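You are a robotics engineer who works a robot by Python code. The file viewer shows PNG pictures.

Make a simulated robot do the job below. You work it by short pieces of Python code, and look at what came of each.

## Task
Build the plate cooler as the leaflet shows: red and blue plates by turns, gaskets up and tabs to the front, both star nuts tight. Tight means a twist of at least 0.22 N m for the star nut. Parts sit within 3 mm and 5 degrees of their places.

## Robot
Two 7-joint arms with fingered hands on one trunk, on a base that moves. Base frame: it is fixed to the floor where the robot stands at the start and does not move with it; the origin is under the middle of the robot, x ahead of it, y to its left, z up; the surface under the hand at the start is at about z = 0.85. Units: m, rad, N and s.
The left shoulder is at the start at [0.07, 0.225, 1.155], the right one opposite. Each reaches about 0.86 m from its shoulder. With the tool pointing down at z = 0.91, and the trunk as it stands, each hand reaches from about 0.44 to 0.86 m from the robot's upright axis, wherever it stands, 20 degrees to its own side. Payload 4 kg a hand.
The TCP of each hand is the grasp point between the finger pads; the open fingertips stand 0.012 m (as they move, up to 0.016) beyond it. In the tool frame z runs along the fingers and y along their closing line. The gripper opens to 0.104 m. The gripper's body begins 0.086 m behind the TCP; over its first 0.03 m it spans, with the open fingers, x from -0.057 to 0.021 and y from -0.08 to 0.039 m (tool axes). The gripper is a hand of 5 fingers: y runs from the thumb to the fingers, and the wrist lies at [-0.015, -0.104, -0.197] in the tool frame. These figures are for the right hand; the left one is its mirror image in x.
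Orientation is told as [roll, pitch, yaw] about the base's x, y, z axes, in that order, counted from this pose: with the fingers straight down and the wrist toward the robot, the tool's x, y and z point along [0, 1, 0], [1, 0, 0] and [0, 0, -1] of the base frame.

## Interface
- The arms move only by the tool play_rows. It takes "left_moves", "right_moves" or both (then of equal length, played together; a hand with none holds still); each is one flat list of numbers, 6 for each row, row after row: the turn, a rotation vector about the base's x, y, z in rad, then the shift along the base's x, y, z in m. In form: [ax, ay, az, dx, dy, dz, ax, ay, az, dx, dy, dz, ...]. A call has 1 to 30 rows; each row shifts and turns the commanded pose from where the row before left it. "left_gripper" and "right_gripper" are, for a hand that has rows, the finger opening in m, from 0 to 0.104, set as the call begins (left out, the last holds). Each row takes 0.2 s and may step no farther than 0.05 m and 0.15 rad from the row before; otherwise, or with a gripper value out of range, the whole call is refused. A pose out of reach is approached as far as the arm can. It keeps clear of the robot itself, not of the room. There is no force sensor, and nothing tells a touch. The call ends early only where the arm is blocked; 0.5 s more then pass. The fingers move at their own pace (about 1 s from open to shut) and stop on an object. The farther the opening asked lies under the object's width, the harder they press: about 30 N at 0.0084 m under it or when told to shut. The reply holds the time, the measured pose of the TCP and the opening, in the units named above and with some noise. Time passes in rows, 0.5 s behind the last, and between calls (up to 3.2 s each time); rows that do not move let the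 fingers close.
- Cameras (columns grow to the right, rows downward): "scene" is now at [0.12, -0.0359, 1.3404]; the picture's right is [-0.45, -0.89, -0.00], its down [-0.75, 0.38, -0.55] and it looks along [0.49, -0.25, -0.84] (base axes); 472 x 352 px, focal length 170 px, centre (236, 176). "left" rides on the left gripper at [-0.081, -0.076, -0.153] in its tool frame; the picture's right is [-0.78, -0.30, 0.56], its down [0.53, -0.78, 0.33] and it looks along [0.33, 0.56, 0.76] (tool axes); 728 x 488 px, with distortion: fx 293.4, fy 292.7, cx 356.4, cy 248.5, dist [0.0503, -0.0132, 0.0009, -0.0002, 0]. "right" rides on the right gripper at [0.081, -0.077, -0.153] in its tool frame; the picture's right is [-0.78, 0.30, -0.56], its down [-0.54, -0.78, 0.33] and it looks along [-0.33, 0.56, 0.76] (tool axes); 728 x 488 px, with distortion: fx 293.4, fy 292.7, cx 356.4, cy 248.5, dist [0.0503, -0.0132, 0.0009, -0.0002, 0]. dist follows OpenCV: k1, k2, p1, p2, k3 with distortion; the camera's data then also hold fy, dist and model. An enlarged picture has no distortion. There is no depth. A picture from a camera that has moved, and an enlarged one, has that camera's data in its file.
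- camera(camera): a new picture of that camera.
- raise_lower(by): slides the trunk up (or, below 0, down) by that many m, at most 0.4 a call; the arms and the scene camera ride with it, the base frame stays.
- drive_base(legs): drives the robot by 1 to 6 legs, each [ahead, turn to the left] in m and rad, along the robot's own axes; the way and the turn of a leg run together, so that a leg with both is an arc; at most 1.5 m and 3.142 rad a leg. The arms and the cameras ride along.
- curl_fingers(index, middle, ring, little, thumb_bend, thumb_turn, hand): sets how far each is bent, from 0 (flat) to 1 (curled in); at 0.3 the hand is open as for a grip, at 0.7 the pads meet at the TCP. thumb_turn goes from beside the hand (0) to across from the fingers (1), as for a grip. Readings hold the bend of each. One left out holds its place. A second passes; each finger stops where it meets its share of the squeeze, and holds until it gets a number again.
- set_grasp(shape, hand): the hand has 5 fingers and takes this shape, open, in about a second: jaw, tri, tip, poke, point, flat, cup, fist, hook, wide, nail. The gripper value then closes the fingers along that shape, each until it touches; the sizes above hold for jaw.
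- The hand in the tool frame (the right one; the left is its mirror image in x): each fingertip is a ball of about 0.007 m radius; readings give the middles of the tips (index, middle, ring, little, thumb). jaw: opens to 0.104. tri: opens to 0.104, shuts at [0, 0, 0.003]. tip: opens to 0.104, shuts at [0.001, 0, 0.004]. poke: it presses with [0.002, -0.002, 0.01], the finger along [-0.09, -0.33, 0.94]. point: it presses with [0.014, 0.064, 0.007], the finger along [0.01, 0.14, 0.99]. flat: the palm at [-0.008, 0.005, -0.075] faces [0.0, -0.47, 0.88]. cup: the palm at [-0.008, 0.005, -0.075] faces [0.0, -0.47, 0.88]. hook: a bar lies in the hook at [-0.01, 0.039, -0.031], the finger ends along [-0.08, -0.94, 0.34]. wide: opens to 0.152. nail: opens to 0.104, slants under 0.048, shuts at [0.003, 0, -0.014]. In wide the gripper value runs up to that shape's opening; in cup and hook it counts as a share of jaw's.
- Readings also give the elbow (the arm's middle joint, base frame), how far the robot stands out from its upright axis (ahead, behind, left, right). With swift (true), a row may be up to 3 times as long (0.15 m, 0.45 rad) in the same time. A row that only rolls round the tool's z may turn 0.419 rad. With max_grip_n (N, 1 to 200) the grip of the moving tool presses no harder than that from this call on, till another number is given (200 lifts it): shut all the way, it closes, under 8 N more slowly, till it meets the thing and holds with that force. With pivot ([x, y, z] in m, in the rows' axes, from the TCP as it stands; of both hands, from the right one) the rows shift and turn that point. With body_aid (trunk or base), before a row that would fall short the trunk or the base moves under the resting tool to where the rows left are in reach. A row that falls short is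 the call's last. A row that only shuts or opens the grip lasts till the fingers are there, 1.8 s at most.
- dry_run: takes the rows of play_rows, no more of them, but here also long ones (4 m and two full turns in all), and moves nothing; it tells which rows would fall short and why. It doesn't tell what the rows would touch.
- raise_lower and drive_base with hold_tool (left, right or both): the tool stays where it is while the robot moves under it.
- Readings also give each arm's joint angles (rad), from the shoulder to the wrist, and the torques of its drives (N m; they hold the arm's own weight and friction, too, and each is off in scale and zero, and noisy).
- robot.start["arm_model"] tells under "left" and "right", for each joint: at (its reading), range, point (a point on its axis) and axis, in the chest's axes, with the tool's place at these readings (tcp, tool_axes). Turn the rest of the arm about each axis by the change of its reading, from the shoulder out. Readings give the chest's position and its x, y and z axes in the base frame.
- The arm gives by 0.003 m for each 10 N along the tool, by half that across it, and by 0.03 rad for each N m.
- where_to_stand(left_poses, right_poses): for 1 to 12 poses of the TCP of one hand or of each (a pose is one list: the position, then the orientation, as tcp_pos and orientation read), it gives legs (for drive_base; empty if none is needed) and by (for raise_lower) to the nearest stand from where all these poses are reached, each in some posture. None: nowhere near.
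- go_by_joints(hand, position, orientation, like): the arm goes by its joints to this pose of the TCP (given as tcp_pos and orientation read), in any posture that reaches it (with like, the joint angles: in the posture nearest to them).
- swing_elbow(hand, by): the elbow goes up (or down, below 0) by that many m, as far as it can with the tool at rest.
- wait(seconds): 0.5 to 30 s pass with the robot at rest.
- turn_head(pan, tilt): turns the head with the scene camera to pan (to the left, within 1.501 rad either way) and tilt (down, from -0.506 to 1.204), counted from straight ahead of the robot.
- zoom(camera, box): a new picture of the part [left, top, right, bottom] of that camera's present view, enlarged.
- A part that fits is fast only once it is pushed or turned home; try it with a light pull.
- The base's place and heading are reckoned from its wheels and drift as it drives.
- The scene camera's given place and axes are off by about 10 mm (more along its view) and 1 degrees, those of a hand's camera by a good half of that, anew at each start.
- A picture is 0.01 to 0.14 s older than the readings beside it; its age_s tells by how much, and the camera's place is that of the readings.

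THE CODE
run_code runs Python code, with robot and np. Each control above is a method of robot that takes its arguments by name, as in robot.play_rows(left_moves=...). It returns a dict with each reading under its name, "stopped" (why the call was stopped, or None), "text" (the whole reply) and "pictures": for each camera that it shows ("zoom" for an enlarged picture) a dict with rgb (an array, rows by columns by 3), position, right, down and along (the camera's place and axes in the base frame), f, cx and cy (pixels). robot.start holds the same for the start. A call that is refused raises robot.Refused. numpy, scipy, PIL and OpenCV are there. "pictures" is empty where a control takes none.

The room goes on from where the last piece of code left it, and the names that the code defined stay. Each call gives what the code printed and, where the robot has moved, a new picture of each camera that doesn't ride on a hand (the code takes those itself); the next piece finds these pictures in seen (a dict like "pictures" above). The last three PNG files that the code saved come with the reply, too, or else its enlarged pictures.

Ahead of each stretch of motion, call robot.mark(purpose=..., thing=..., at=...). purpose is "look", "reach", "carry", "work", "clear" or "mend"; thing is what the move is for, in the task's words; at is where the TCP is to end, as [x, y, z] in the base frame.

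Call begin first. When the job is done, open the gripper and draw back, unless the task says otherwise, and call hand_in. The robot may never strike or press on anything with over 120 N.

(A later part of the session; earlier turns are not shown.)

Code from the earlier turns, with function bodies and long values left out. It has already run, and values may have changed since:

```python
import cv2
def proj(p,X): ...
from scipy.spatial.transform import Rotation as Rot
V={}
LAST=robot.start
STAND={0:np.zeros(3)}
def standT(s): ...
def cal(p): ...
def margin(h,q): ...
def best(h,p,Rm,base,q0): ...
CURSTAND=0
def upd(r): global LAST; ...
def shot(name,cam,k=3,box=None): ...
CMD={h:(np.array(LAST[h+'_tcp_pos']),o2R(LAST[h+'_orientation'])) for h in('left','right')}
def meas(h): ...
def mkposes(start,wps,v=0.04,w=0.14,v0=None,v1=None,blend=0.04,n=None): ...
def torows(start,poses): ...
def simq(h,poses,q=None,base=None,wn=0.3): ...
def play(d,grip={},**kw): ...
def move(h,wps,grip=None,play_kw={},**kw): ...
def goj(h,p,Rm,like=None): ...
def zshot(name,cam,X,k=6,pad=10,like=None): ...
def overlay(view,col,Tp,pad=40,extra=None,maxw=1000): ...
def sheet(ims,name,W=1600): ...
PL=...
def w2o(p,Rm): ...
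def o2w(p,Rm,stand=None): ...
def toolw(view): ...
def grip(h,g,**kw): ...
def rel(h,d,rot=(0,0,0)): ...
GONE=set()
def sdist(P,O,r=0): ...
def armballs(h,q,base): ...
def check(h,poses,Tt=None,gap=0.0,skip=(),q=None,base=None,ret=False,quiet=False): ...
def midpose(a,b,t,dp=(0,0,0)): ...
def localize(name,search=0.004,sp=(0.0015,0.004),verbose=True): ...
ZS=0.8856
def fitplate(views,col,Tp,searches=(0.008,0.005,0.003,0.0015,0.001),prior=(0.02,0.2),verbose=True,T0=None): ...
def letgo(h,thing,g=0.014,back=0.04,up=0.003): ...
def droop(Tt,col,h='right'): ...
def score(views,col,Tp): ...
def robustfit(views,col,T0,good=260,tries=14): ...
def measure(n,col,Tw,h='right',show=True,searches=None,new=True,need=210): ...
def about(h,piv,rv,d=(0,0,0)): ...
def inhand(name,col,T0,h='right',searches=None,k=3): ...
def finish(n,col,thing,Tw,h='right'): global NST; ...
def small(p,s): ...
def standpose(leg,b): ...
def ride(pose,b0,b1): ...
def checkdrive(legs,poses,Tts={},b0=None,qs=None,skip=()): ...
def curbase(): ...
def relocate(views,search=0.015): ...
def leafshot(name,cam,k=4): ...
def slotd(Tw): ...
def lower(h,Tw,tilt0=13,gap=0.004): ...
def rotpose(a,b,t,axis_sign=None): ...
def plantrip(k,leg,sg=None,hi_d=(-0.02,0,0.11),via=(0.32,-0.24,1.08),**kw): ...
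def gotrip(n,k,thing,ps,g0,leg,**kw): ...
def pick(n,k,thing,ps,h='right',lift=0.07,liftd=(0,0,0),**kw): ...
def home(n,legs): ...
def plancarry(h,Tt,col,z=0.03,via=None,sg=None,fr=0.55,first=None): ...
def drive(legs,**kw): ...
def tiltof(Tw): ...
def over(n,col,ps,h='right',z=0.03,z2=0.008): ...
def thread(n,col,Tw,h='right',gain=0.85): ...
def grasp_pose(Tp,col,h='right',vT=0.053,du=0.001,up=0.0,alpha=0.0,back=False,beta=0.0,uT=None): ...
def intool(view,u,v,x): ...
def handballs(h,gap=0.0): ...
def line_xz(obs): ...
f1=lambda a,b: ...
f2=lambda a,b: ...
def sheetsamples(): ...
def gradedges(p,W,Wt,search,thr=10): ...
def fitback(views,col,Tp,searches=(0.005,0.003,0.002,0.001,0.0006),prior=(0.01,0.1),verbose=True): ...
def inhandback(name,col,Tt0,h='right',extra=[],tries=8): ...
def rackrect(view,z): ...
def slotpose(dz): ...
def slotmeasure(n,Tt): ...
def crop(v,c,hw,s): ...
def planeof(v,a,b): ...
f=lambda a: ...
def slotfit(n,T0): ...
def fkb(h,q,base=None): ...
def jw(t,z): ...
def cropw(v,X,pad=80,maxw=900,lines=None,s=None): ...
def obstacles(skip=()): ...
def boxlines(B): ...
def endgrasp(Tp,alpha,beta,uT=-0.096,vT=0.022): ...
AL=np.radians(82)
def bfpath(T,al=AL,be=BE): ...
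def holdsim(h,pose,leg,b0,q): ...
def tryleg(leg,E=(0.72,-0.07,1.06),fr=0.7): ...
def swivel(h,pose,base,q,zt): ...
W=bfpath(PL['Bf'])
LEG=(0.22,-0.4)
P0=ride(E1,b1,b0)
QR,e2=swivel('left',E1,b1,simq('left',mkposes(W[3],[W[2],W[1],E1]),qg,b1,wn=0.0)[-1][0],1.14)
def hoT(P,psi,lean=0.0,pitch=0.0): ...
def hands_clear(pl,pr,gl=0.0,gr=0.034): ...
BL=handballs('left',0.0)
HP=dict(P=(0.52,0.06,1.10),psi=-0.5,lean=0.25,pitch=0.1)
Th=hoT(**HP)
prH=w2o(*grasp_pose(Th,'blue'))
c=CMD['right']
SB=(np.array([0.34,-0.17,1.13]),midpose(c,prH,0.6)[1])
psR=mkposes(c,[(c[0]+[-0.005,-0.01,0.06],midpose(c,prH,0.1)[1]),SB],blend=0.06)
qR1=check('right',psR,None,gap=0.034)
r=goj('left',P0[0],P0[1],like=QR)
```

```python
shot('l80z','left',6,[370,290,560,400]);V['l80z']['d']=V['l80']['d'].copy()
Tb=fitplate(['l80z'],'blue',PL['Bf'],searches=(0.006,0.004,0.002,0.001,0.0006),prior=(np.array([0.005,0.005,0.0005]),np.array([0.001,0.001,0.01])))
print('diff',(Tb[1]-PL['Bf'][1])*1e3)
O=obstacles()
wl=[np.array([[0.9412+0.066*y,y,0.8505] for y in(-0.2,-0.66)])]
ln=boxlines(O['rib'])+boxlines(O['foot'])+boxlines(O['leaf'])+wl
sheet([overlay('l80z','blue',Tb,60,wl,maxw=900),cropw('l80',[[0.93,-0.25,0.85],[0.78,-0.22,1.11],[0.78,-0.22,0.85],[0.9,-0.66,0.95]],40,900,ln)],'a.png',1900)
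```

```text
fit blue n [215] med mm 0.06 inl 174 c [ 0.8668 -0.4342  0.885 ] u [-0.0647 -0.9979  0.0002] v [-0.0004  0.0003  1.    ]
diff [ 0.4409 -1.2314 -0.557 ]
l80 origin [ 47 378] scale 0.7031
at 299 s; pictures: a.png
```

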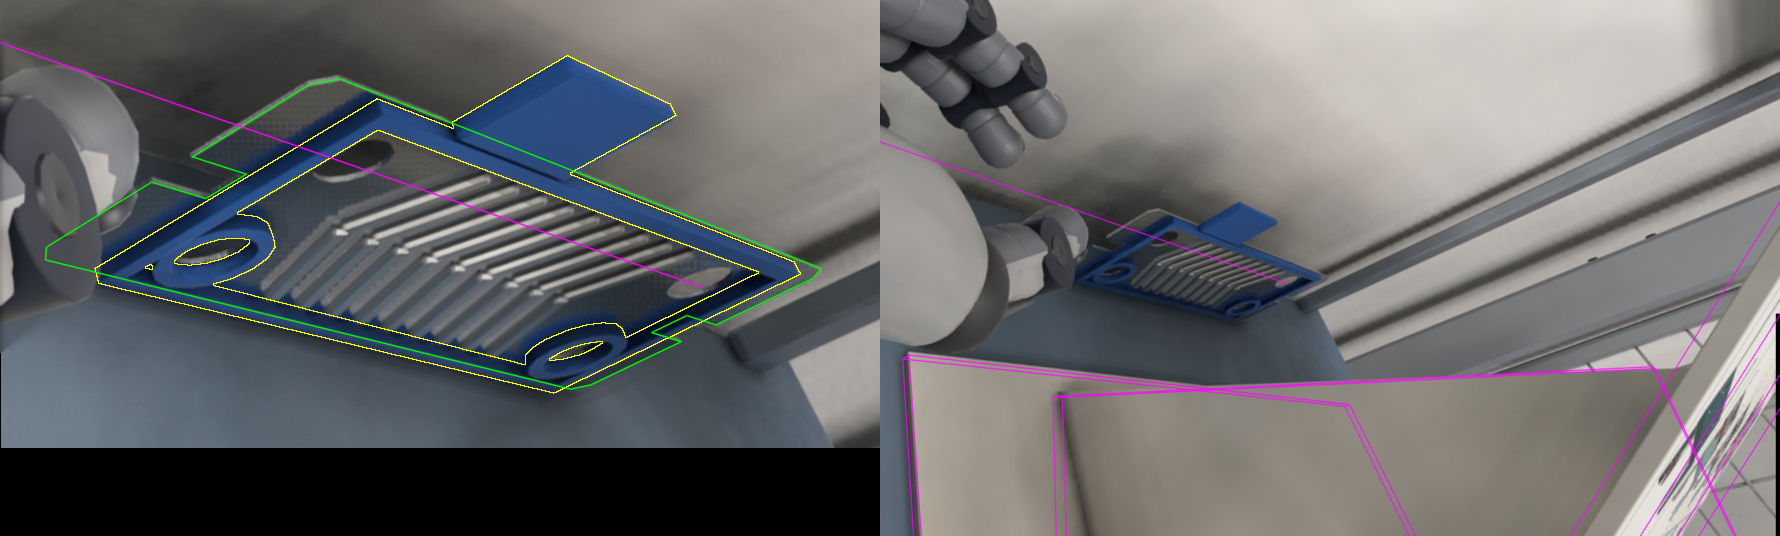

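```python
def ballsov(v,h,gap,extra=None,pad=40,maxw=1200,B=None):
    p=cal(V[v]);im=p['rgb'].copy();B=handballs(h,gap) if B is None else B;pw,Rw_=o2w(*meas(h));P=B[:,:3]@Rw_.T+pw
    A=armballs(h,LAST[h+'_joint angles'],curbase());A[:,:3]=np.array([o2w(a,np.eye(3))[0] for a in A[:,:3]]);P=np.vstack([P,A[4:7,:3]]);r=np.r_[B[:,3],A[4:7,3]]
    uv=proj(p,P);d=(P-p['position'])@p['along']
    for c_,rr,dd in zip(uv,r,d):cv2.circle(im,(int(c_[0]),int(c_[1])),int(rr/dd*p['f']),(0,255,0),1,cv2.LINE_AA)
    a=np.maximum(uv.min(0)-pad,0).astype(int);b=(uv.max(0)+pad).astype(int);im=im[a[1]:b[1],a[0]:b[0]];s=maxw/max(im.shape[:2]);return cv2.resize(im,None,fx=s,fy=s)
pw,Rw_=o2w(*meas('left'))
zshot('r80z','right',np.array([pw,pw+Rw_@[0.015,-0.104,-0.197],pw+Rw_@[-0.1,-0.08,-0.16],[0.62,0.1,1.05]]),6,pad=25,like='r80')
sheet([ballsov('r80z','left',0.018,pad=140,maxw=1000)],'a.png')
```

```text
at 299 s; pictures: a.png
```

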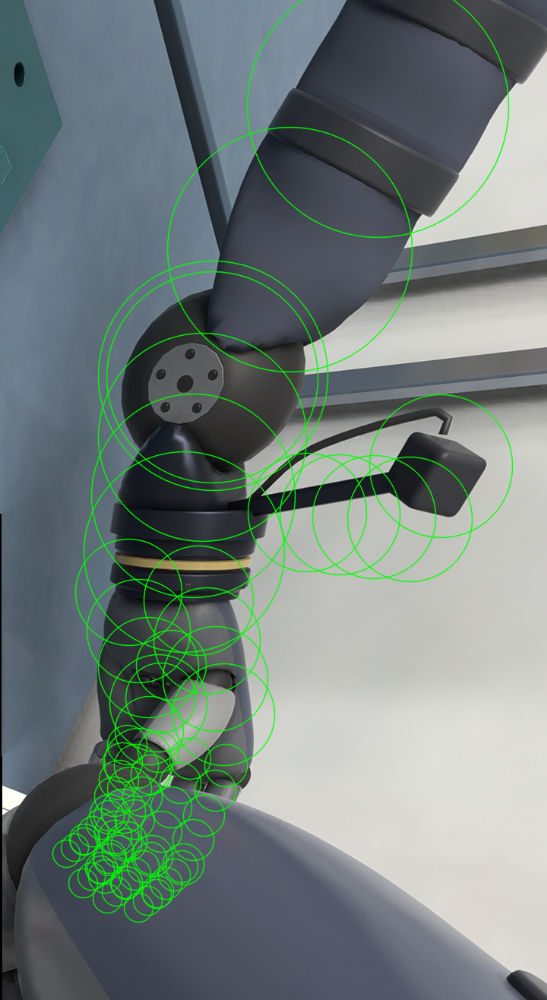

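```python
PL['Bf']=(Tb[0],np.array([Tb[1][0],Tb[1][1],ZS]));BE=0.15
EG=dict(uT=-0.098,vT=0.021)
g=endgrasp(PL['Bf'],AL,BE,**EG);u,v,w=PL['Bf'][0].T
pre=w2o(g[0]-u*0.035+w*0.003+[0,0,0.002],g[1]);pre2=w2o(g[0]-u*0.09+w*0.012+[0,0,0.012],g[1])
ps=mkposes(CMD['left'],[pre2,pre],blend=0.04,v=0.03)
check('left',ps+[w2o(*g)],None,gap=0.018,skip=('Bf','Bft'))
print(robot.dry_run(left_moves=torows(CMD['left'],ps+[w2o(*g)]).ravel().tolist())['text'])
```

```text
rows 7 near: [('hand', 'wall', 3, 6), ('hand', 'table', 8, 6), ('hand', 'foot', 9, 6), ('hand', 'leaf', 15, 6), ('arm', 'table', 16, 6), ('hand', 'rib', 21, 6), ('arm', 'rodL', 42, 6), ('arm', 'covh', 50, 5), ('arm', 'cover', 50, 6)]
  ik err max 0.0000 margin 0.59 q end [ 1.06  0.59 -1.51  0.63  1.22  0.39  1.72]
every row is in reach
left fingertips at the last pose, as now bent (base frame): [[0.897, -0.312, 0.916], [0.897, -0.31, 0.898], [0.867, -0.252, 0.889], [0.866, -0.243, 0.88], [0.864, -0.313, 0.906]]
at 299 s; pictures: scene
```

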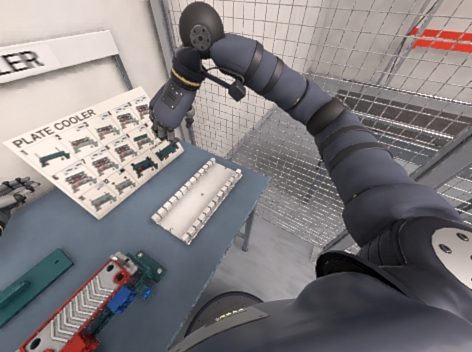

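```python
play({'left':ps},{'left':0.013});print(LAST['left_elbow'],LAST['left_fingertips'])
def aimB(n):
    a='l%s'%n;shot(a,'left',4,[300,200,620,440])
    T_=fitplate([a],'blue',PL['Bf'],searches=(0.005,0.003,0.002,0.001,0.0006),prior=(np.array([0.005,0.005,0.003]),np.array([0.002,0.002,0.006])))
    tl=toolw(a);gp=endgrasp(T_,AL,BE,**EG);d=gp[0]-tl[0]
    print('map diff',(T_[1]-PL['Bf'][1])*1e3,'to go (u,v,w)',T_[0].T@d*1e3,'rot',np.degrees(Rot.from_matrix(gp[1]@tl[1].T).as_rotvec()),'tool-cmd',(tl[0]-o2w(*CMD['left'])[0])*1e3)
    sheet([overlay(a,'blue',T_,250,maxw=1200)],'a.png');p,Rm=o2w(*CMD['left']);return w2o(p+d,gp[1]),T_
gB,Tb=aimB(81)
```

```text
left rows 6 p [ 0.8789 -0.2747  0.9088] err [-0.3 -0.1  0.2] [ 0.004 -0.002 -0.003] gap 0.0122 q [1.154, 0.693, -1.803, 0.754, 1.513, 0.485, 1.639]
["left joints allow a turn about the tool's z of: [0.349, -0.349]"]
[0.5417, 0.068, 1.0851] [[-0.009, 0.0143, 0.004], [0.0093, 0.0139, 0.0042], [0.0246, -0.0069, -0.0561], [0.0351, -0.0079, -0.0613], [-0.0002, -0.0141, 0.003]]
fit blue n [202] med mm 0.06 inl 159 c [ 0.867  -0.4337  0.8853] u [-0.0637 -0.998   0.0014] v [-0.0002  0.0014  1.    ]
map diff [ 0.2077  0.4852 -0.293 ] to go (u,v,w) [33.0274 -2.8047 -3.3994] rot [-0.2651  0.1484  0.1723] tool-cmd [-0.4478 -1.4258  0.3657]
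at 301 s; pictures: scene, a.png
```

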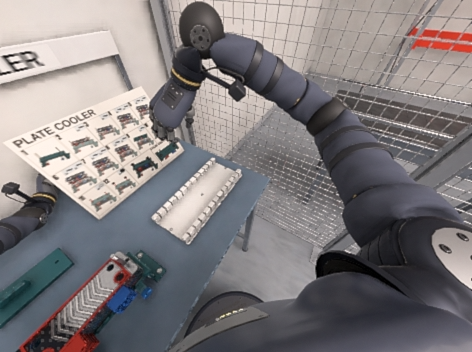

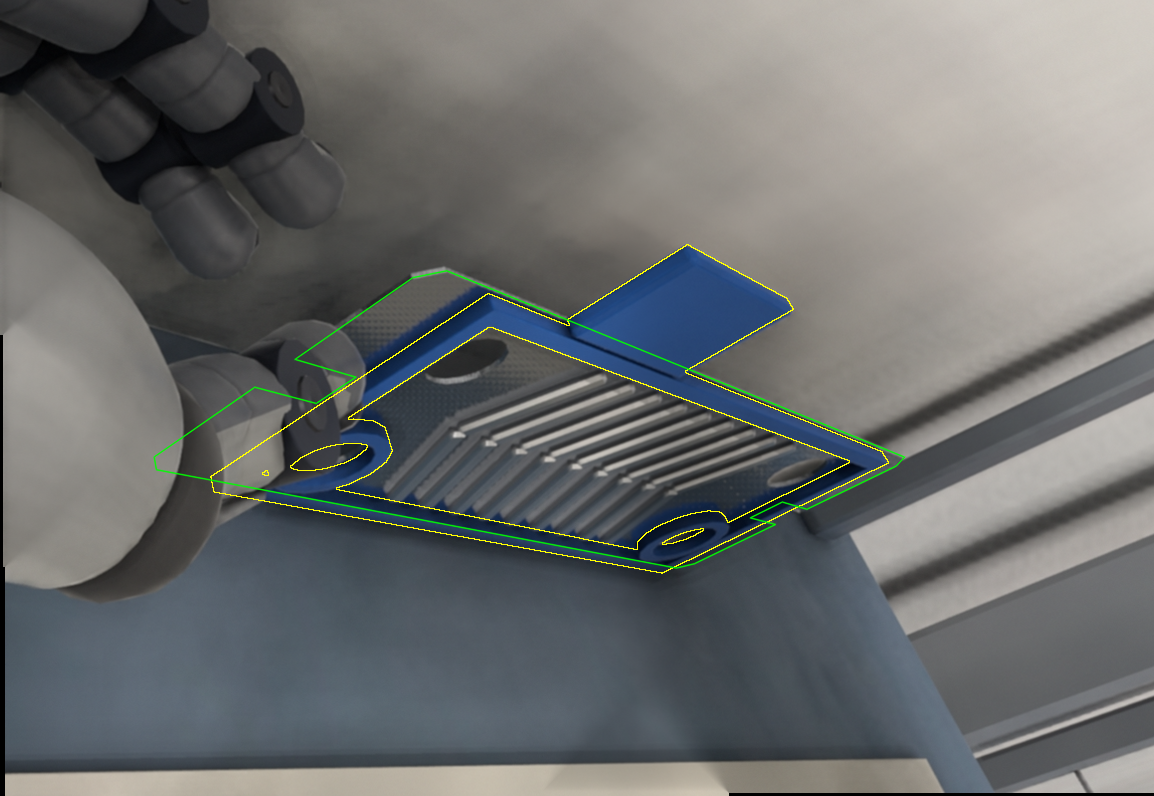

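```python
uo=standT(STAND[CURSTAND])[0].T@Tb[0][:,0]
move('left',[(gB[0]-uo*0.02,gB[1]),gB],v=0.012,v0=0.008,v1=0.005,blend=0.005)
gB2,Tb2=aimB(82);print(LAST['left_elbow'],LAST['left_fingertips'])
```

```text
left rows 4 p [ 0.8791 -0.3088  0.9069] err [-2.3 -1.1  1.1] [ 0.005 -0.002  0.001] gap 0.0117 q [1.148, 0.583, -1.792, 0.634, 1.499, 0.464, 1.667]
["left joints allow a turn about the tool's z of: [0.175, -0.349]"]
fit blue n [187] med mm 0.06 inl 140 c [ 0.8676 -0.4341  0.8853] u [-0.0624 -0.9981  0.0013] v [0.0003 0.0013 1.    ]
map diff [ 0.8265  0.0968 -0.2746] to go (u,v,w) [ 0.201   0.5247 -1.1635] rot [-0.2342  0.0419 -0.109 ] tool-cmd [-1.0988 -1.5365 -0.1318]
[0.5399, 0.0338, 1.0765] [[-0.009, 0.0143, 0.004], [0.0093, 0.0115, 0.0039], [0.0246, -0.0069, -0.0561], [0.0351, -0.0079, -0.0613], [-0.0002, -0.0141, 0.003]]
at 302 s; pictures: scene, a.png
```

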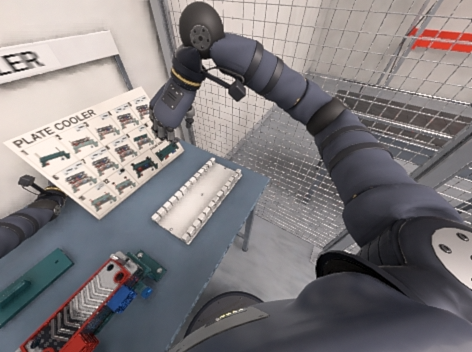

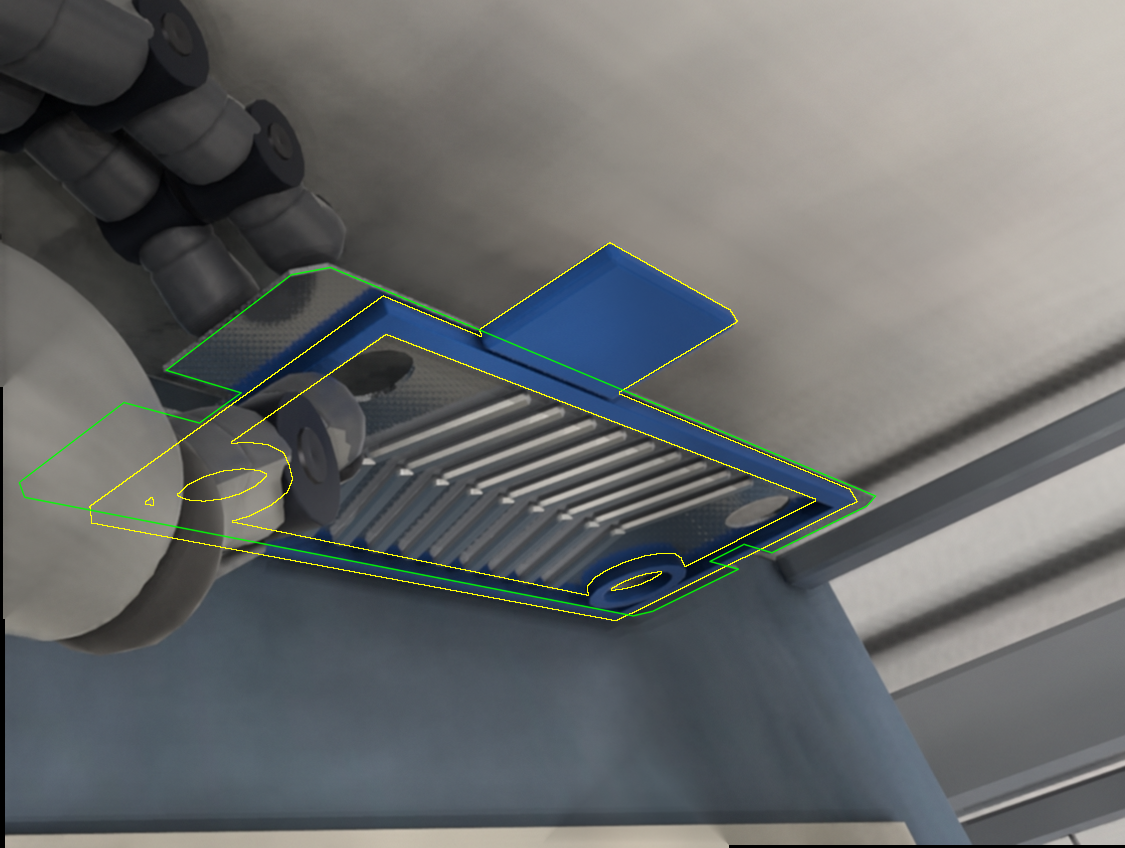

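```python
grip('left',0.0);GONE.add('Bf')
robot.mark(purpose='carry',thing='blue plate 6',at=[0.47,0.09,1.07])
wo=standT(STAND[CURSTAND])[0].T@Tb[0][:,2]
def inhandL(n,T0,box=[280,180,660,470],show=True):
    a='l%s'%n;shot(a,'left',4,box);tl=toolw(a)
    T_,s=robustfit([a],'blue',(tl[1]@T0[0],tl[0]+tl[1]@T0[1]),good=120)
    Tt=(tl[1].T@T_[0],tl[1].T@(T_[1]-tl[0]));print('inliers',s,'TCP in plate',-Tt[0].T@Tt[1]*1e3,'rot in plate axes',np.round(np.degrees(Rot.from_matrix(TL0[0].T@Tt[0]).as_rotvec()),2))
    C=np.array([[-.1,-.036,0],[.1,-.036,0]])@T_[0].T+T_[1];print('bottom corners',np.round(C,4))
    if show:sheet([overlay(a,'blue',T_,250,maxw=1100)],'a.png')
    return Tt,T_
gp=endgrasp(Tb2,AL,BE,**EG);TL0=(gp[1].T@Tb2[0],gp[1].T@(Tb2[1]-gp[0]))
a=rel('left',wo*0.005+[0,0,0.015]-uo*0.012,wo*0.05)
print(Rot.from_rotvec(wo*0.05).apply(uo))
move('left',[a],v=0.01,v0=0.005,v1=0.008)
print(LAST['left_fingertips'])
TtL,TwL=inhandL(83,TL0)
```

```text
left rows 1 p [ 0.8808 -0.3069  0.9056] err [-0.6  0.8 -0.2] [ 0.006 -0.004 -0.002] gap 0.0004 q [1.152, 0.583, -1.801, 0.628, 1.487, 0.469, 1.684]
["left joints allow a turn about the tool's z of: [0.175, -0.349]"]
tips [[-0.0097, 0.0049, 0.0038], [0.01, 0.0076, 0.0029], [0.0248, -0.0069, -0.0578], [0.0361, -0.0083, -0.0639], [0.001, -0.0076, 0.0016]] bend [0.7, 0.7, 0.97, 0.98, 0.7, 1.0]
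[-0.0383 -0.9979  0.0513]
left rows 3 p [ 0.8771 -0.2937  0.9206] err [ 0.3  1.8 -0.2] [ 0.001 -0.003 -0.   ] gap 0.0 q [1.162, 0.653, -1.799, 0.738, 1.562, 0.503, 1.625]
["left joints allow a turn about the tool's z of: [0.349, -0.524]"]
[[-0.0089, 0.0052, 0.0045], [0.0079, 0.0071, 0.0029], [0.0249, -0.0061, -0.0652], [0.0366, -0.0057, -0.0698], [0.002, -0.0063, 0.0016]]
inliers 145 TCP in plate [-97.2415  20.1952   3.4954] rot in plate axes [ 1.81 -1.06 -4.68]
bottom corners [[ 0.8745 -0.3183  0.8645]
 [ 0.8586 -0.5175  0.8575]]
at 304 s; pictures: scene, a.png
```

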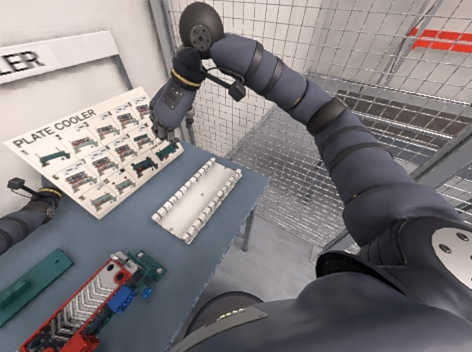

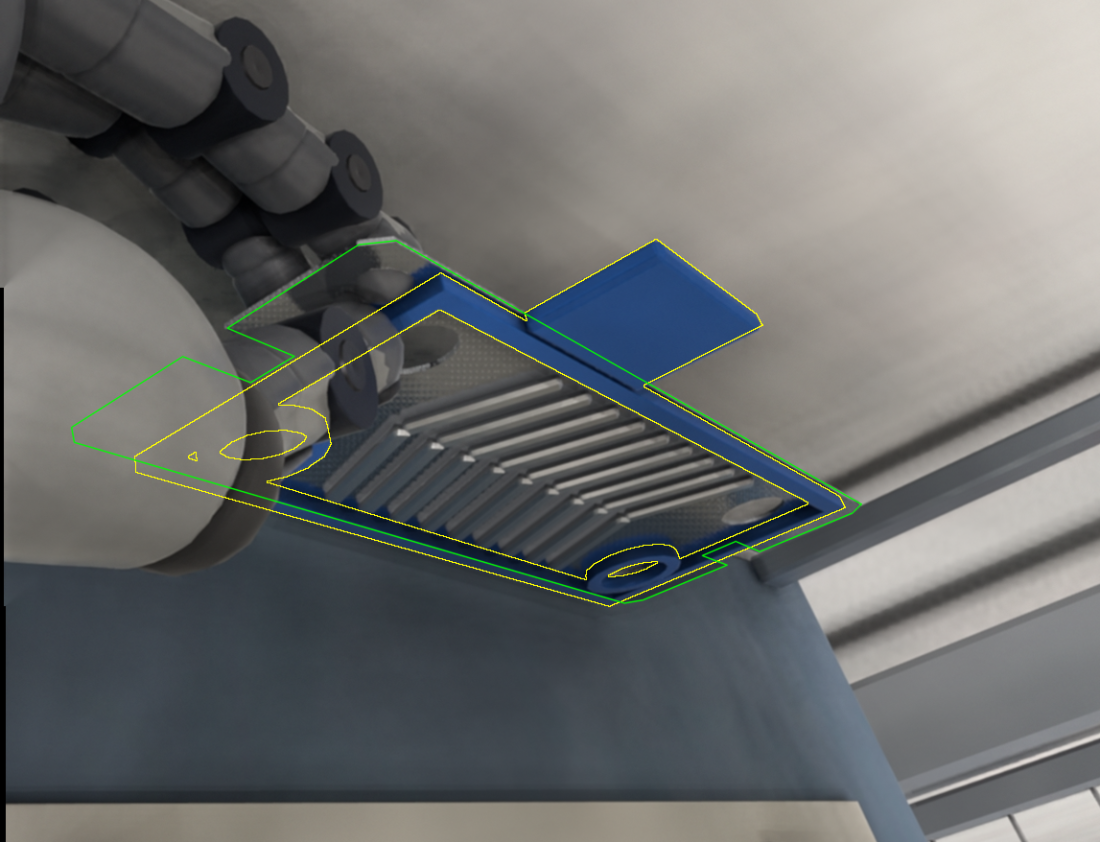

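```python
c=CMD['left']
Rup=Rot.from_rotvec(wo*0.08).as_matrix()@c[1]
X1=(c[0]-uo*0.07+wo*0.008+[0,0,0.015],midpose(c,(c[0],Rup),0.6)[1]);X2=(c[0]-uo*0.17+wo*0.025+[0,0,0.06],Rup)
psX=mkposes(c,[X1,X2],blend=0.05,v=0.025,v0=0.01,v1=0.01)
qX=check('left',psX,TtL,gap=0.0)
print(X2[0],robot.dry_run(left_moves=torows(c,psX).ravel().tolist())['text'].split('\n')[0])
checkdrive([(-LEG[0],-LEG[1])],{'left':X2,'right':CMD['right']},{'left':TtL},qs={'left':qX})
```

```text
rows 9 near: [('plate', 'table', 11, 0), ('hand', 'wall', 20, 0), ('hand', 'table', 21, 0), ('arm', 'table', 22, 0), ('hand', 'foot', 28, 0), ('hand', 'leaf', 39, 0), ('hand', 'rib', 43, 0), ('plate', 'foot', 46, 1), ('plate', 'wall', 46, 0)]
  ik err max 0.0000 margin 0.76 q end [ 0.94  1.17 -1.4   1.2   1.23  0.49  1.79]
[ 0.8584 -0.1247  0.9806] every row is in reach
drive near: [('left', 'hand', 'wall', 10, 0.0), ('left', 'plate', 'rib', 43, 0.17), ('left', 'arm', 'tray', 50, 0.58), ('left', 'hand', 'tray', 51, 0.58), ('left', 'arm', 'cover', 57, 0.17), ('left', 'hand', 'cover', 60, 0.25), ('left', 'arm', 'table', 66, 0.0), ('left', 'plate', 'cover', 68, 0.92)] left ends [0.62 0.29 0.98]
at 304 s; pictures: scene
```

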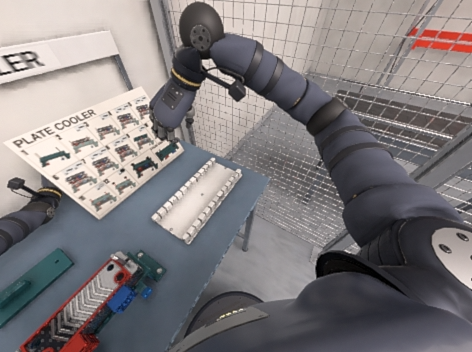

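```python
play({'left':psX});print(LAST['left_elbow'],LAST['left_fingertips'])
TtL,TwL=inhandL(84,TtL)
assert np.degrees(np.linalg.norm(Rot.from_matrix(TL0[0].T@TtL[0]).as_rotvec()))<12
drive([(-LEG[0],-LEG[1])])
leafshot('s85','scene');shot('r85','right',2,[0,0,728,488]);relocate(['s85','r85'])
TtL,TwL=inhandL(85,TtL);print(LAST['left_joint angles'],LAST['left_elbow'])
```

```text
left rows 9 p [ 0.8589 -0.1253  0.9805] err [ 0.5 -0.6 -0.1] [0.003 0.003 0.002] gap 0.0 q [1.213, 1.161, -1.824, 1.203, 1.44, 0.595, 1.738]
["left joints allow a turn about the tool's z of: [0.873, -0.524]"]
[0.5203, 0.2089, 1.1414] [[-0.0082, 0.0052, 0.0034], [0.0097, 0.006, 0.0031], [0.0247, -0.0037, -0.0668], [0.0371, -0.0061, -0.0714], [0.002, -0.0063, 0.0016]]
inliers 153 TCP in plate [-96.2864  20.0548   2.9277] rot in plate axes [-0.34 -0.01 -6.71]
bottom corners [[ 0.8574 -0.1496  0.9234]
 [ 0.8453 -0.3492  0.9256]]
left cmd-meas [-1.  -0.7  2.4] right cmd-meas [-0.2  0.6  0.5] base [-0.1588, 0.0223, -0.268] [-0.156   0.0224 -0.2638  1.1965]
stand [ -1.1597  -6.0452 -30.0678] [('s85', 28), ('r85', 15)] med 0.04
inliers 142 TCP in plate [-97.1942  20.3819   3.3411] rot in plate axes [ 0.61  0.18 -7.27]
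bottom corners [[0.6312 0.2694 0.9231]
 [0.6965 0.0804 0.924 ]]
[1.208, 1.159, -1.82, 1.199, 1.438, 0.602, 1.738] [0.18, 0.4673, 1.1399]
at 309 s; pictures: scene, a.png
```

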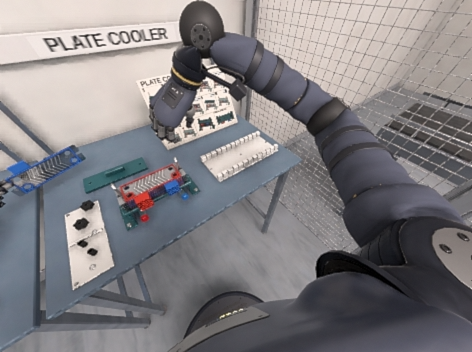

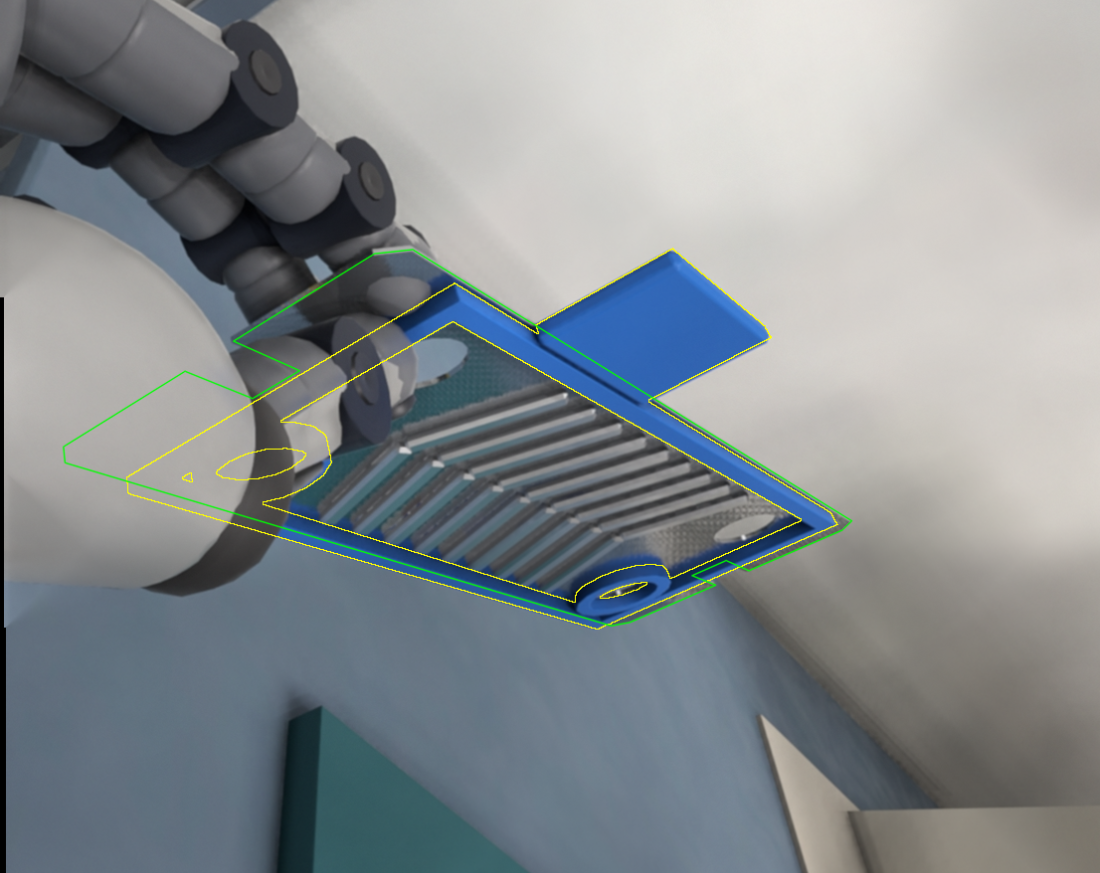

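```python
def toolfor(Tp,Tt):Rm=Tp[0]@Tt[0].T;return Tp[1]-Rm@Tt[1],Rm
def bodyballs(h,pose,q,gap,base):
    B=handballs(h,gap);return np.vstack([np.c_[B[:,:3]@pose[1].T+pose[0],B[:,3]],armballs(h,q,base)])
def both_clear(psl,psr,gl,gr):
    ql=simq('left',psl,wn=0.15);qr=simq('right',psr,wn=0.15);out=[]
    for a,b,(q1,_),(q2,_) in zip(psl,psr,ql,qr):
        A=bodyballs('left',a,q1,gl,curbase());B=bodyballs('right',b,q2,gr,curbase())
        out.append(float((np.linalg.norm(A[:,None,:3]-B[None,:,:3],axis=2)-A[:,None,3]-B[None,:,3]).min()))
    return np.round(np.array(out)*1e3),ql,qr
O=obstacles();res=[];b0=curbase()
for P in[(0.52,0.08,1.10),(0.54,0.1,1.09),(0.52,0.12,1.10),(0.5,0.1,1.12),(0.55,0.13,1.07)]:
  for psi in(-0.5,-0.65):
    for lean in(0.15,0.3):
      for pitch in(-0.05,0.1):
        T=hoT(P,psi,lean,pitch);pl=w2o(*toolfor(T,TtL));pr=w2o(*grasp_pose(T,'blue'))
        qr,er=best('right',*pr,b0,np.array([1.7,0.1,-1.6,1.0,-1.2,1.6,1.0]))
        if er>1e-3:continue
        qs=simq('left',mkposes(CMD['left'],[pl],v=0.08,w=0.2),wn=0.2);ql,el=qs[-1]
        if el>1e-3:continue
        pw=o2w(*pl);A=np.vstack([armballs('left',ql,b0),armballs('right',qr,b0),np.c_[BL[:,:3]@pw[1].T+pw[0],BL[:,3]]]);da=min(sdist(A[:,:3],O,A[:,3]).values())
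        res.append((min(min(margin('left',q_) for q_,_ in qs),margin('right',qr)),qr[3],np.abs(ql-QR).sum(),hands_clear(pl,pr),da,0,P,psi,lean,pitch,ql,qr))
res.sort(key=lambda r:-8*min(r[0],0.35)-60*min(r[4],0.045)-2*min(r[1],0.8)+0.2*r[2])
for r_ in res[:8]:print(np.round(r_[:5],3),r_[6:10],np.round(r_[10],1),np.round(r_[11],1))
```

```text
[0.193 0.789 4.82  0.038 0.066] ((0.52, 0.08, 1.1), -0.65, 0.3, 0.1) [ 0.8  1.  -1.3  2.   2.3  1.6  0. ] [ 1.8 -0.2 -1.9  0.8 -0.9  0.6  2.7]
[0.167 0.884 4.864 0.038 0.089] ((0.5, 0.1, 1.12), -0.65, 0.3, 0.1) [ 0.8  1.  -1.3  2.2  2.3  1.6  0. ] [ 2.  -0.2 -2.   0.9 -0.7  0.5  2.7]
[0.17  0.764 5.061 0.038 0.116] ((0.5, 0.1, 1.12), -0.65, 0.3, -0.05) [ 0.9  1.1 -1.4  2.3  2.5  1.6 -0.1] [ 1.9 -0.2 -1.9  0.8 -0.7  0.6  2.7]
[0.178 0.747 5.444 0.038 0.081] ((0.5, 0.1, 1.12), -0.5, 0.3, 0.1) [ 0.7  0.9 -1.2  2.1  2.3  1.7 -0.1] [ 1.8 -0.2 -1.7  0.7 -0.9  0.7  2.5]
[0.163 0.637 5.043 0.038 0.085] ((0.52, 0.08, 1.1), -0.65, 0.3, -0.05) [ 0.9  1.  -1.4  2.1  2.5  1.6 -0.1] [ 1.7 -0.2 -1.7  0.6 -0.9  0.7  2.6]
[0.155 0.617 5.355 0.038 0.047] ((0.52, 0.08, 1.1), -0.5, 0.3, 0.1) [ 0.7  0.8 -1.2  2.   2.2  1.7 -0.1] [ 1.7 -0.2 -1.6  0.6 -1.   0.8  2.4]
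[0.079 0.659 4.579 0.038 0.066] ((0.52, 0.12, 1.1), -0.65, 0.3, 0.1) [ 0.8  1.1 -1.4  2.1  2.3  1.5  0.1] [ 1.8 -0.3 -1.8  0.7 -1.   0.6  2.7]
[0.082 0.658 4.944 0.038 0.101] ((0.5, 0.1, 1.12), -0.65, 0.15, 0.1) [ 0.9  1.  -1.4  2.2  2.5  1.6  0.1] [ 1.8 -0.3 -1.7  0.7 -1.1  0.8  2.8]
at 309 s; pictures: none, as the robot has not moved
```

```python
HP=dict(P=(0.51,0.045,1.11),psi=-0.6,lean=0.27,pitch=0.05);Th=hoT(**HP)
pl=w2o(*toolfor(Th,TtL));pre=w2o(*grasp_pose(Th,'blue',up=0.04));gR=w2o(*grasp_pose(Th,'blue'))
cl,cr=CMD['left'],CMD['right']
psl=mkposes(cl,[(np.array([0.55,0.2,1.06]),midpose(cl,pl,0.55)[1]),pl],blend=0.08,v=0.03,w=0.1)
psr=mkposes(cr,[(pre[0]+[-0.04,-0.06,0.02],midpose(cr,pre,0.75)[1]),pre],blend=0.05,n=len(psl)+2)
psl=psl+[psl[-1]]*(len(psr)-len(psl))
check('left',psl,TtL);check('right',psr+[gR],None,gap=0.034)
d,ql,qr=both_clear(psl+[pl],psr+[gR],0.0,0.034);print(d)
print(robot.dry_run(left_moves=torows(cl,psl+[pl]).ravel().tolist(),right_moves=torows(cr,psr+[gR]).ravel().tolist())['text'])
print(np.round(armballs('left',ql[-1][0],b0)[0,:3],3),np.round(armballs('right',qr[-1][0],b0)[0,:3],3))
```

```text
rows 13 near: []
  ik err max 0.0000 margin 0.37 q end [ 0.45  0.67 -0.84  2.08  2.19  1.42 -0.37]
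rows 14 near: []
  ik err max 0.0000 margin 0.29 q end [ 1.71 -0.11 -1.57  0.82 -1.13  0.79  2.66]
[418. 402. 350. 296. 244. 199. 168. 142. 111.  87.  72.  67.  64.  38.]
every row is in reach
left fingertips at the last pose, as now bent (base frame): [[0.475, 0.102, 1.086], [0.477, 0.106, 1.07], [0.414, 0.129, 1.046], [0.41, 0.131, 1.034], [0.47, 0.094, 1.074]]
right fingertips at the last pose, as now bent (base frame): [[0.516, 0.09, 1.113], [0.531, 0.081, 1.114], [0.544, 0.071, 1.119], [0.556, 0.063, 1.132], [0.497, 0.046, 1.101]]
[0.178 0.392 1.003] [ 0.182 -0.24   1.216]
at 309 s; pictures: scene
```

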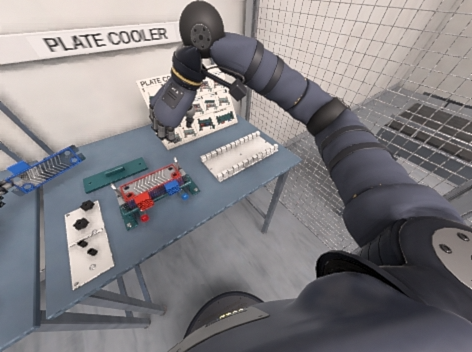

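```python
robot.mark(purpose='carry',thing='blue plate 6 (from the left hand to the right)',at=pl[0].tolist())
play({'left':psl,'right':psr},{'right':0.034})
TtL,TwL=inhandL(86,TtL,show=False)
def aimH(n,T0):
    a='r%s'%n;shot(a,'right',3,[0,60,520,488])
    T_,s=robustfit([a],'blue',T0,good=130);tl=toolw(a);gp=grasp_pose(T_,'blue');d=gp[0]-tl[0]
    print('inl',s,'diff to left cam',T0[0].T@(T_[1]+T_[0]@[-.045,.053,0]-T0[1]-T0[0]@[-.045,.053,0])*1e3,np.degrees(Rot.from_matrix(T0[0].T@T_[0]).as_rotvec()),'to go (tool)',tl[1].T@d*1e3,'rot',np.degrees(Rot.from_matrix(gp[1]@tl[1].T).as_rotvec()))
    sheet([overlay(a,'blue',T_,200,maxw=1000),overlay('l86','blue',TwL,300,maxw=800)],'a.png',1900);p,Rm=o2w(*CMD['right']);return w2o(p+d,gp[1]),T_
gH,TH=aimH(86,TwL)
```

```text
left rows 13 p [0.4712 0.1005 1.075 ] err [ 0.4  0.6 -0.6] [-0.002 -0.001 -0.001] gap 0.0 q [1.101, 0.846, -1.621, 2.08, 2.491, 1.796, -0.007]
right rows 13 p [0.5016 0.0584 1.1509] err [-1.3  0.5  2.3] [-0.001 -0.002  0.001] gap 0.0304 q [1.644, -0.108, -1.222, 0.846, -1.478, 0.995, 2.747]
["left joints allow a turn about the tool's z of: [3.316, -1.222]", "right joints allow a turn about the tool's z of: [0.0, -0.349]"]
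inliers 136 TCP in plate [-96.7242  19.6193   2.8951] rot in plate axes [ 1.05 -1.33 -8.93]
bottom corners [[ 0.4823  0.0933  1.0238]
 [ 0.6451 -0.0228  1.0271]]
inl 108 diff to left cam [-2.4554  0.1974 -1.6367] [ 0.0781  0.1423 -0.6408] to go (tool) [-0.8584 -2.3592 41.5445] rot [ 2.011   2.0314 -0.7546]
at 312 s; pictures: scene, a.png
```

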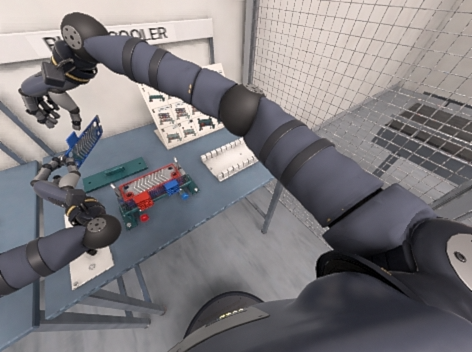

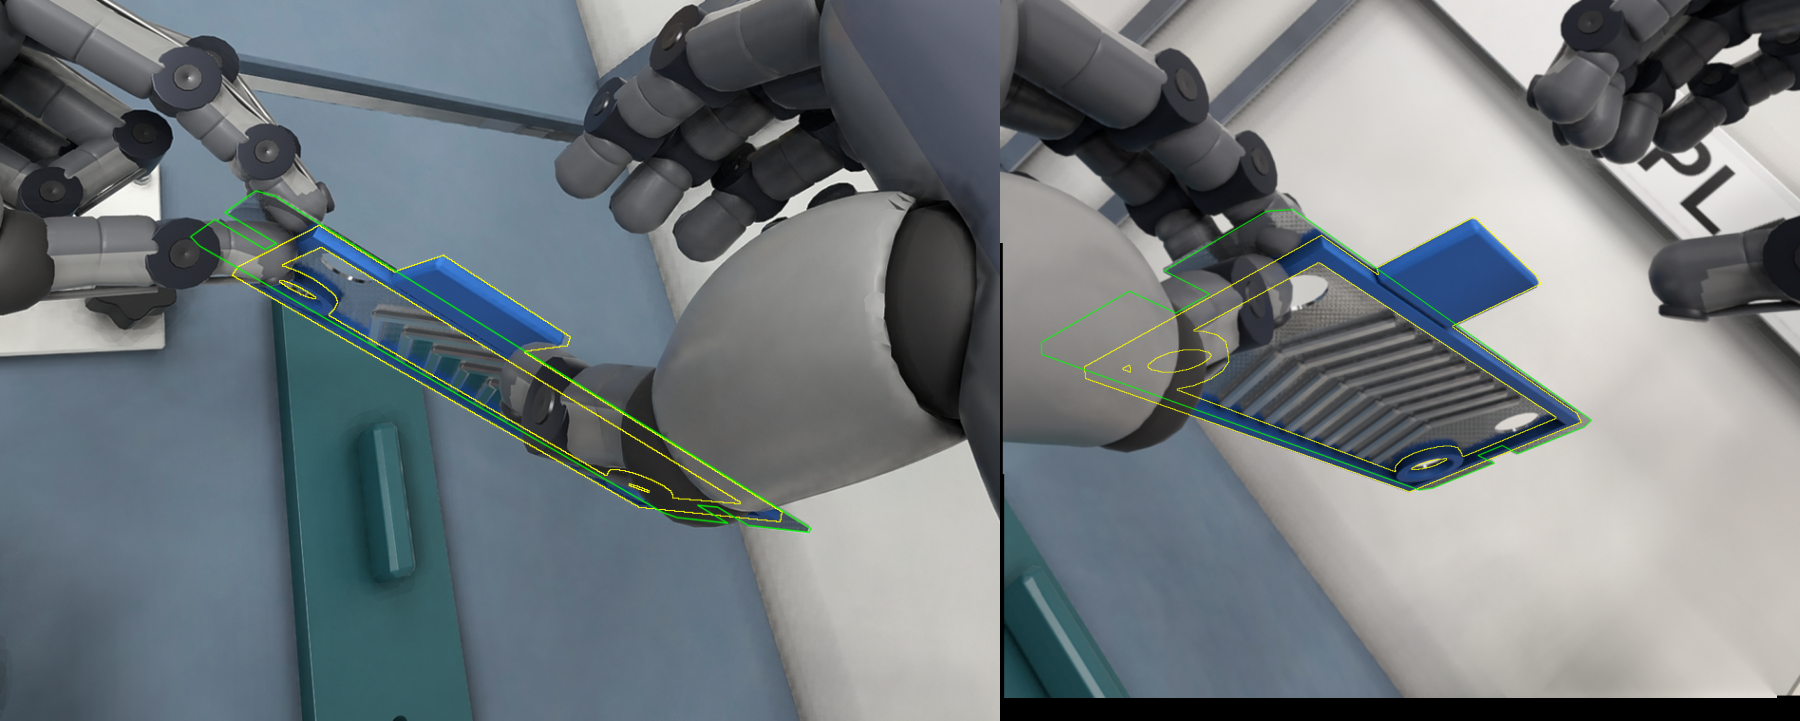

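```python
vo=standT(STAND[CURSTAND])[0].T@TH[0][:,1]
ps=mkposes(CMD['right'],[(gH[0]+vo*0.02,gH[1]),gH],v=0.02,blend=0.01)
print(robot.dry_run(right_moves=torows(CMD['right'],ps).ravel().tolist())['text'].split('\n')[0])
robot.mark(purpose='reach',thing='tab of blue plate 6',at=gH[0].tolist())
play({'right':ps})
TtL,TwL=inhandL(86,TtL,show=False)
gH2,TH=aimH(87,TH)
```

```text
every row is in reach
right rows 3 p [0.5089 0.0626 1.1109] err [-1.4 -1.1  2.9] [-0.002  0.001  0.003] gap 0.0304 q [1.623, -0.105, -1.372, 0.82, -1.326, 0.878, 2.71]
["right joints allow a turn about the tool's z of: [0.175, -0.349]"]
inliers 136 TCP in plate [-97.2839  19.8471   3.2714] rot in plate axes [ 1.02 -1.47 -9.01]
bottom corners [[ 0.483   0.0935  1.0237]
 [ 0.6456 -0.0229  1.0267]]
inl 118 diff to left cam [-0.1108 -1.9382 -0.9934] [-0.1867 -0.1331  0.3946] to go (tool) [-0.7738  1.4221  1.7482] rot [-0.2822 -0.1769 -0.4334]
at 314 s; pictures: scene, a.png
```

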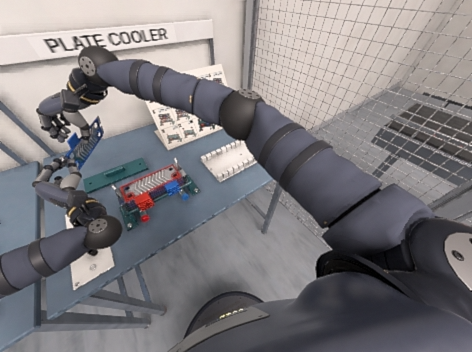

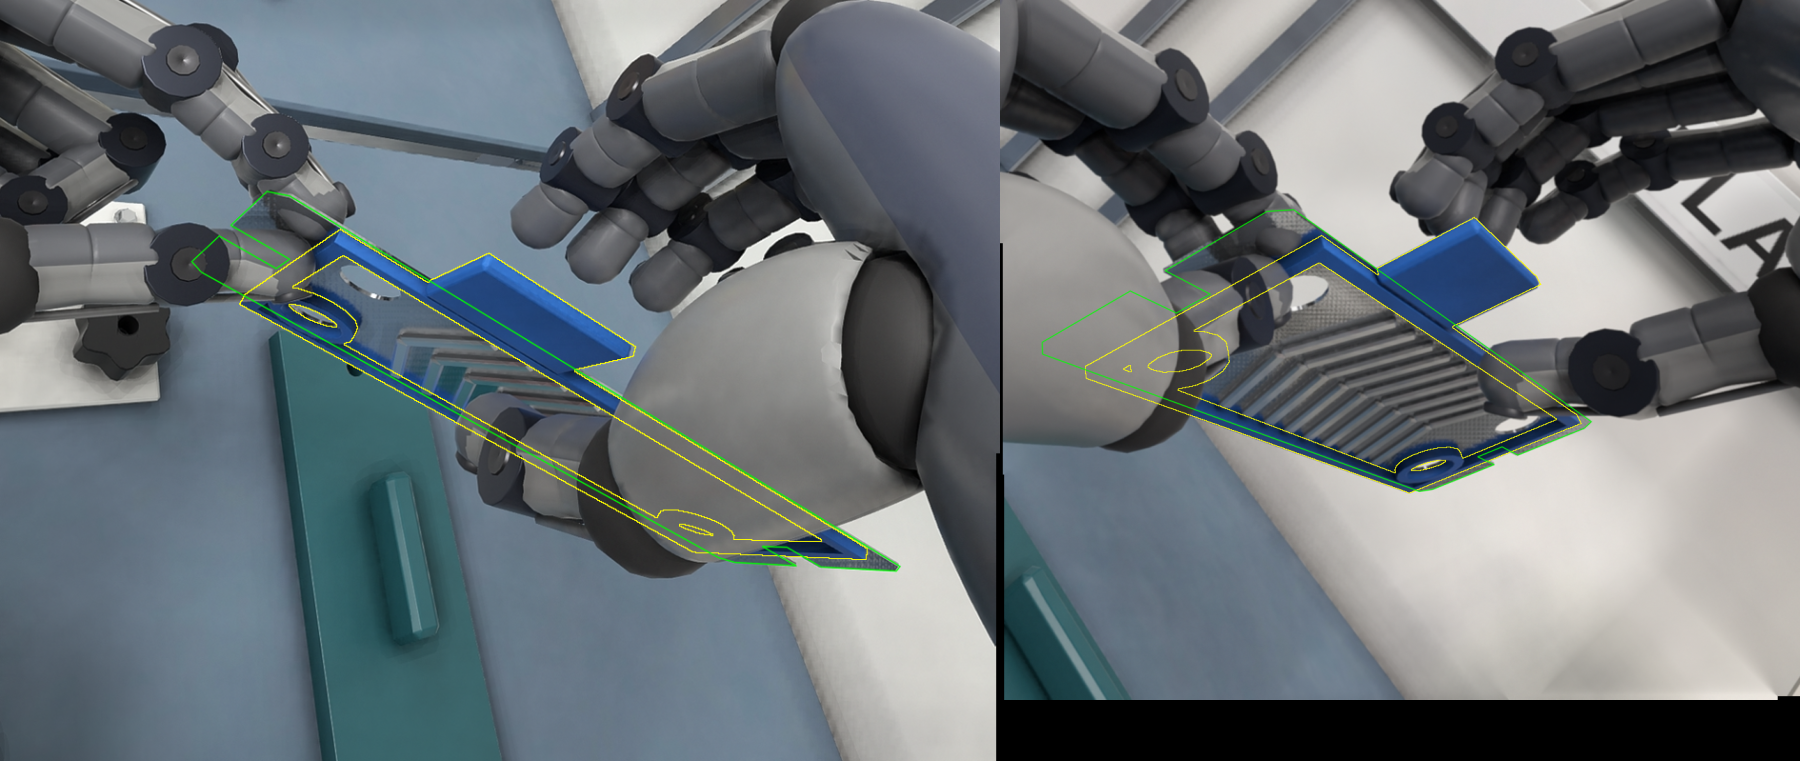

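```python
play({'right':[gH2,gH2,gH2]},{'right':0.0});print(LAST['right_fingertips'],LAST['right_bend'],LAST['left_fingertips'])
TtL,TwL=inhandL(86,TtL,show=False)
gH3,TH=aimH(88,TH)
```

```text
right rows 3 p [0.5099 0.0645 1.1084] err [-2.  -0.3  1.7] [ 0.001 -0.003 -0.002] gap 0.0017 q [1.646, -0.108, -1.422, 0.817, -1.286, 0.85, 2.714]
["right joints allow a turn about the tool's z of: [0.175, -0.349]"]
[[0.0061, 0.0074, 0.0038], [-0.0109, 0.0084, 0.0039], [-0.0284, 0.0129, -0.0002], [-0.0421, 0.012, -0.0121], [0.0, -0.0087, 0.0036]] [0.69, 0.69, 0.66, 0.68, 0.69, 1.0] [[-0.0082, 0.0052, 0.0034], [0.0103, 0.0065, 0.0026], [0.0247, -0.0037, -0.0668], [0.0371, -0.0061, -0.0714], [0.002, -0.0063, 0.0016]]
inliers 142 TCP in plate [-97.473   20.0823   3.3563] rot in plate axes [ 0.3  -1.74 -9.36]
bottom corners [[ 0.4826  0.0933  1.0233]
 [ 0.6448 -0.0238  1.0249]]
inl 147 diff to left cam [ 1.4484 -0.1673 -0.1215] [-0.3786 -0.187  -0.6666] to go (tool) [-0.3434 -0.3488  0.2617] rot [0.0981 1.0271 0.0996]
at 315 s; pictures: scene, a.png
```

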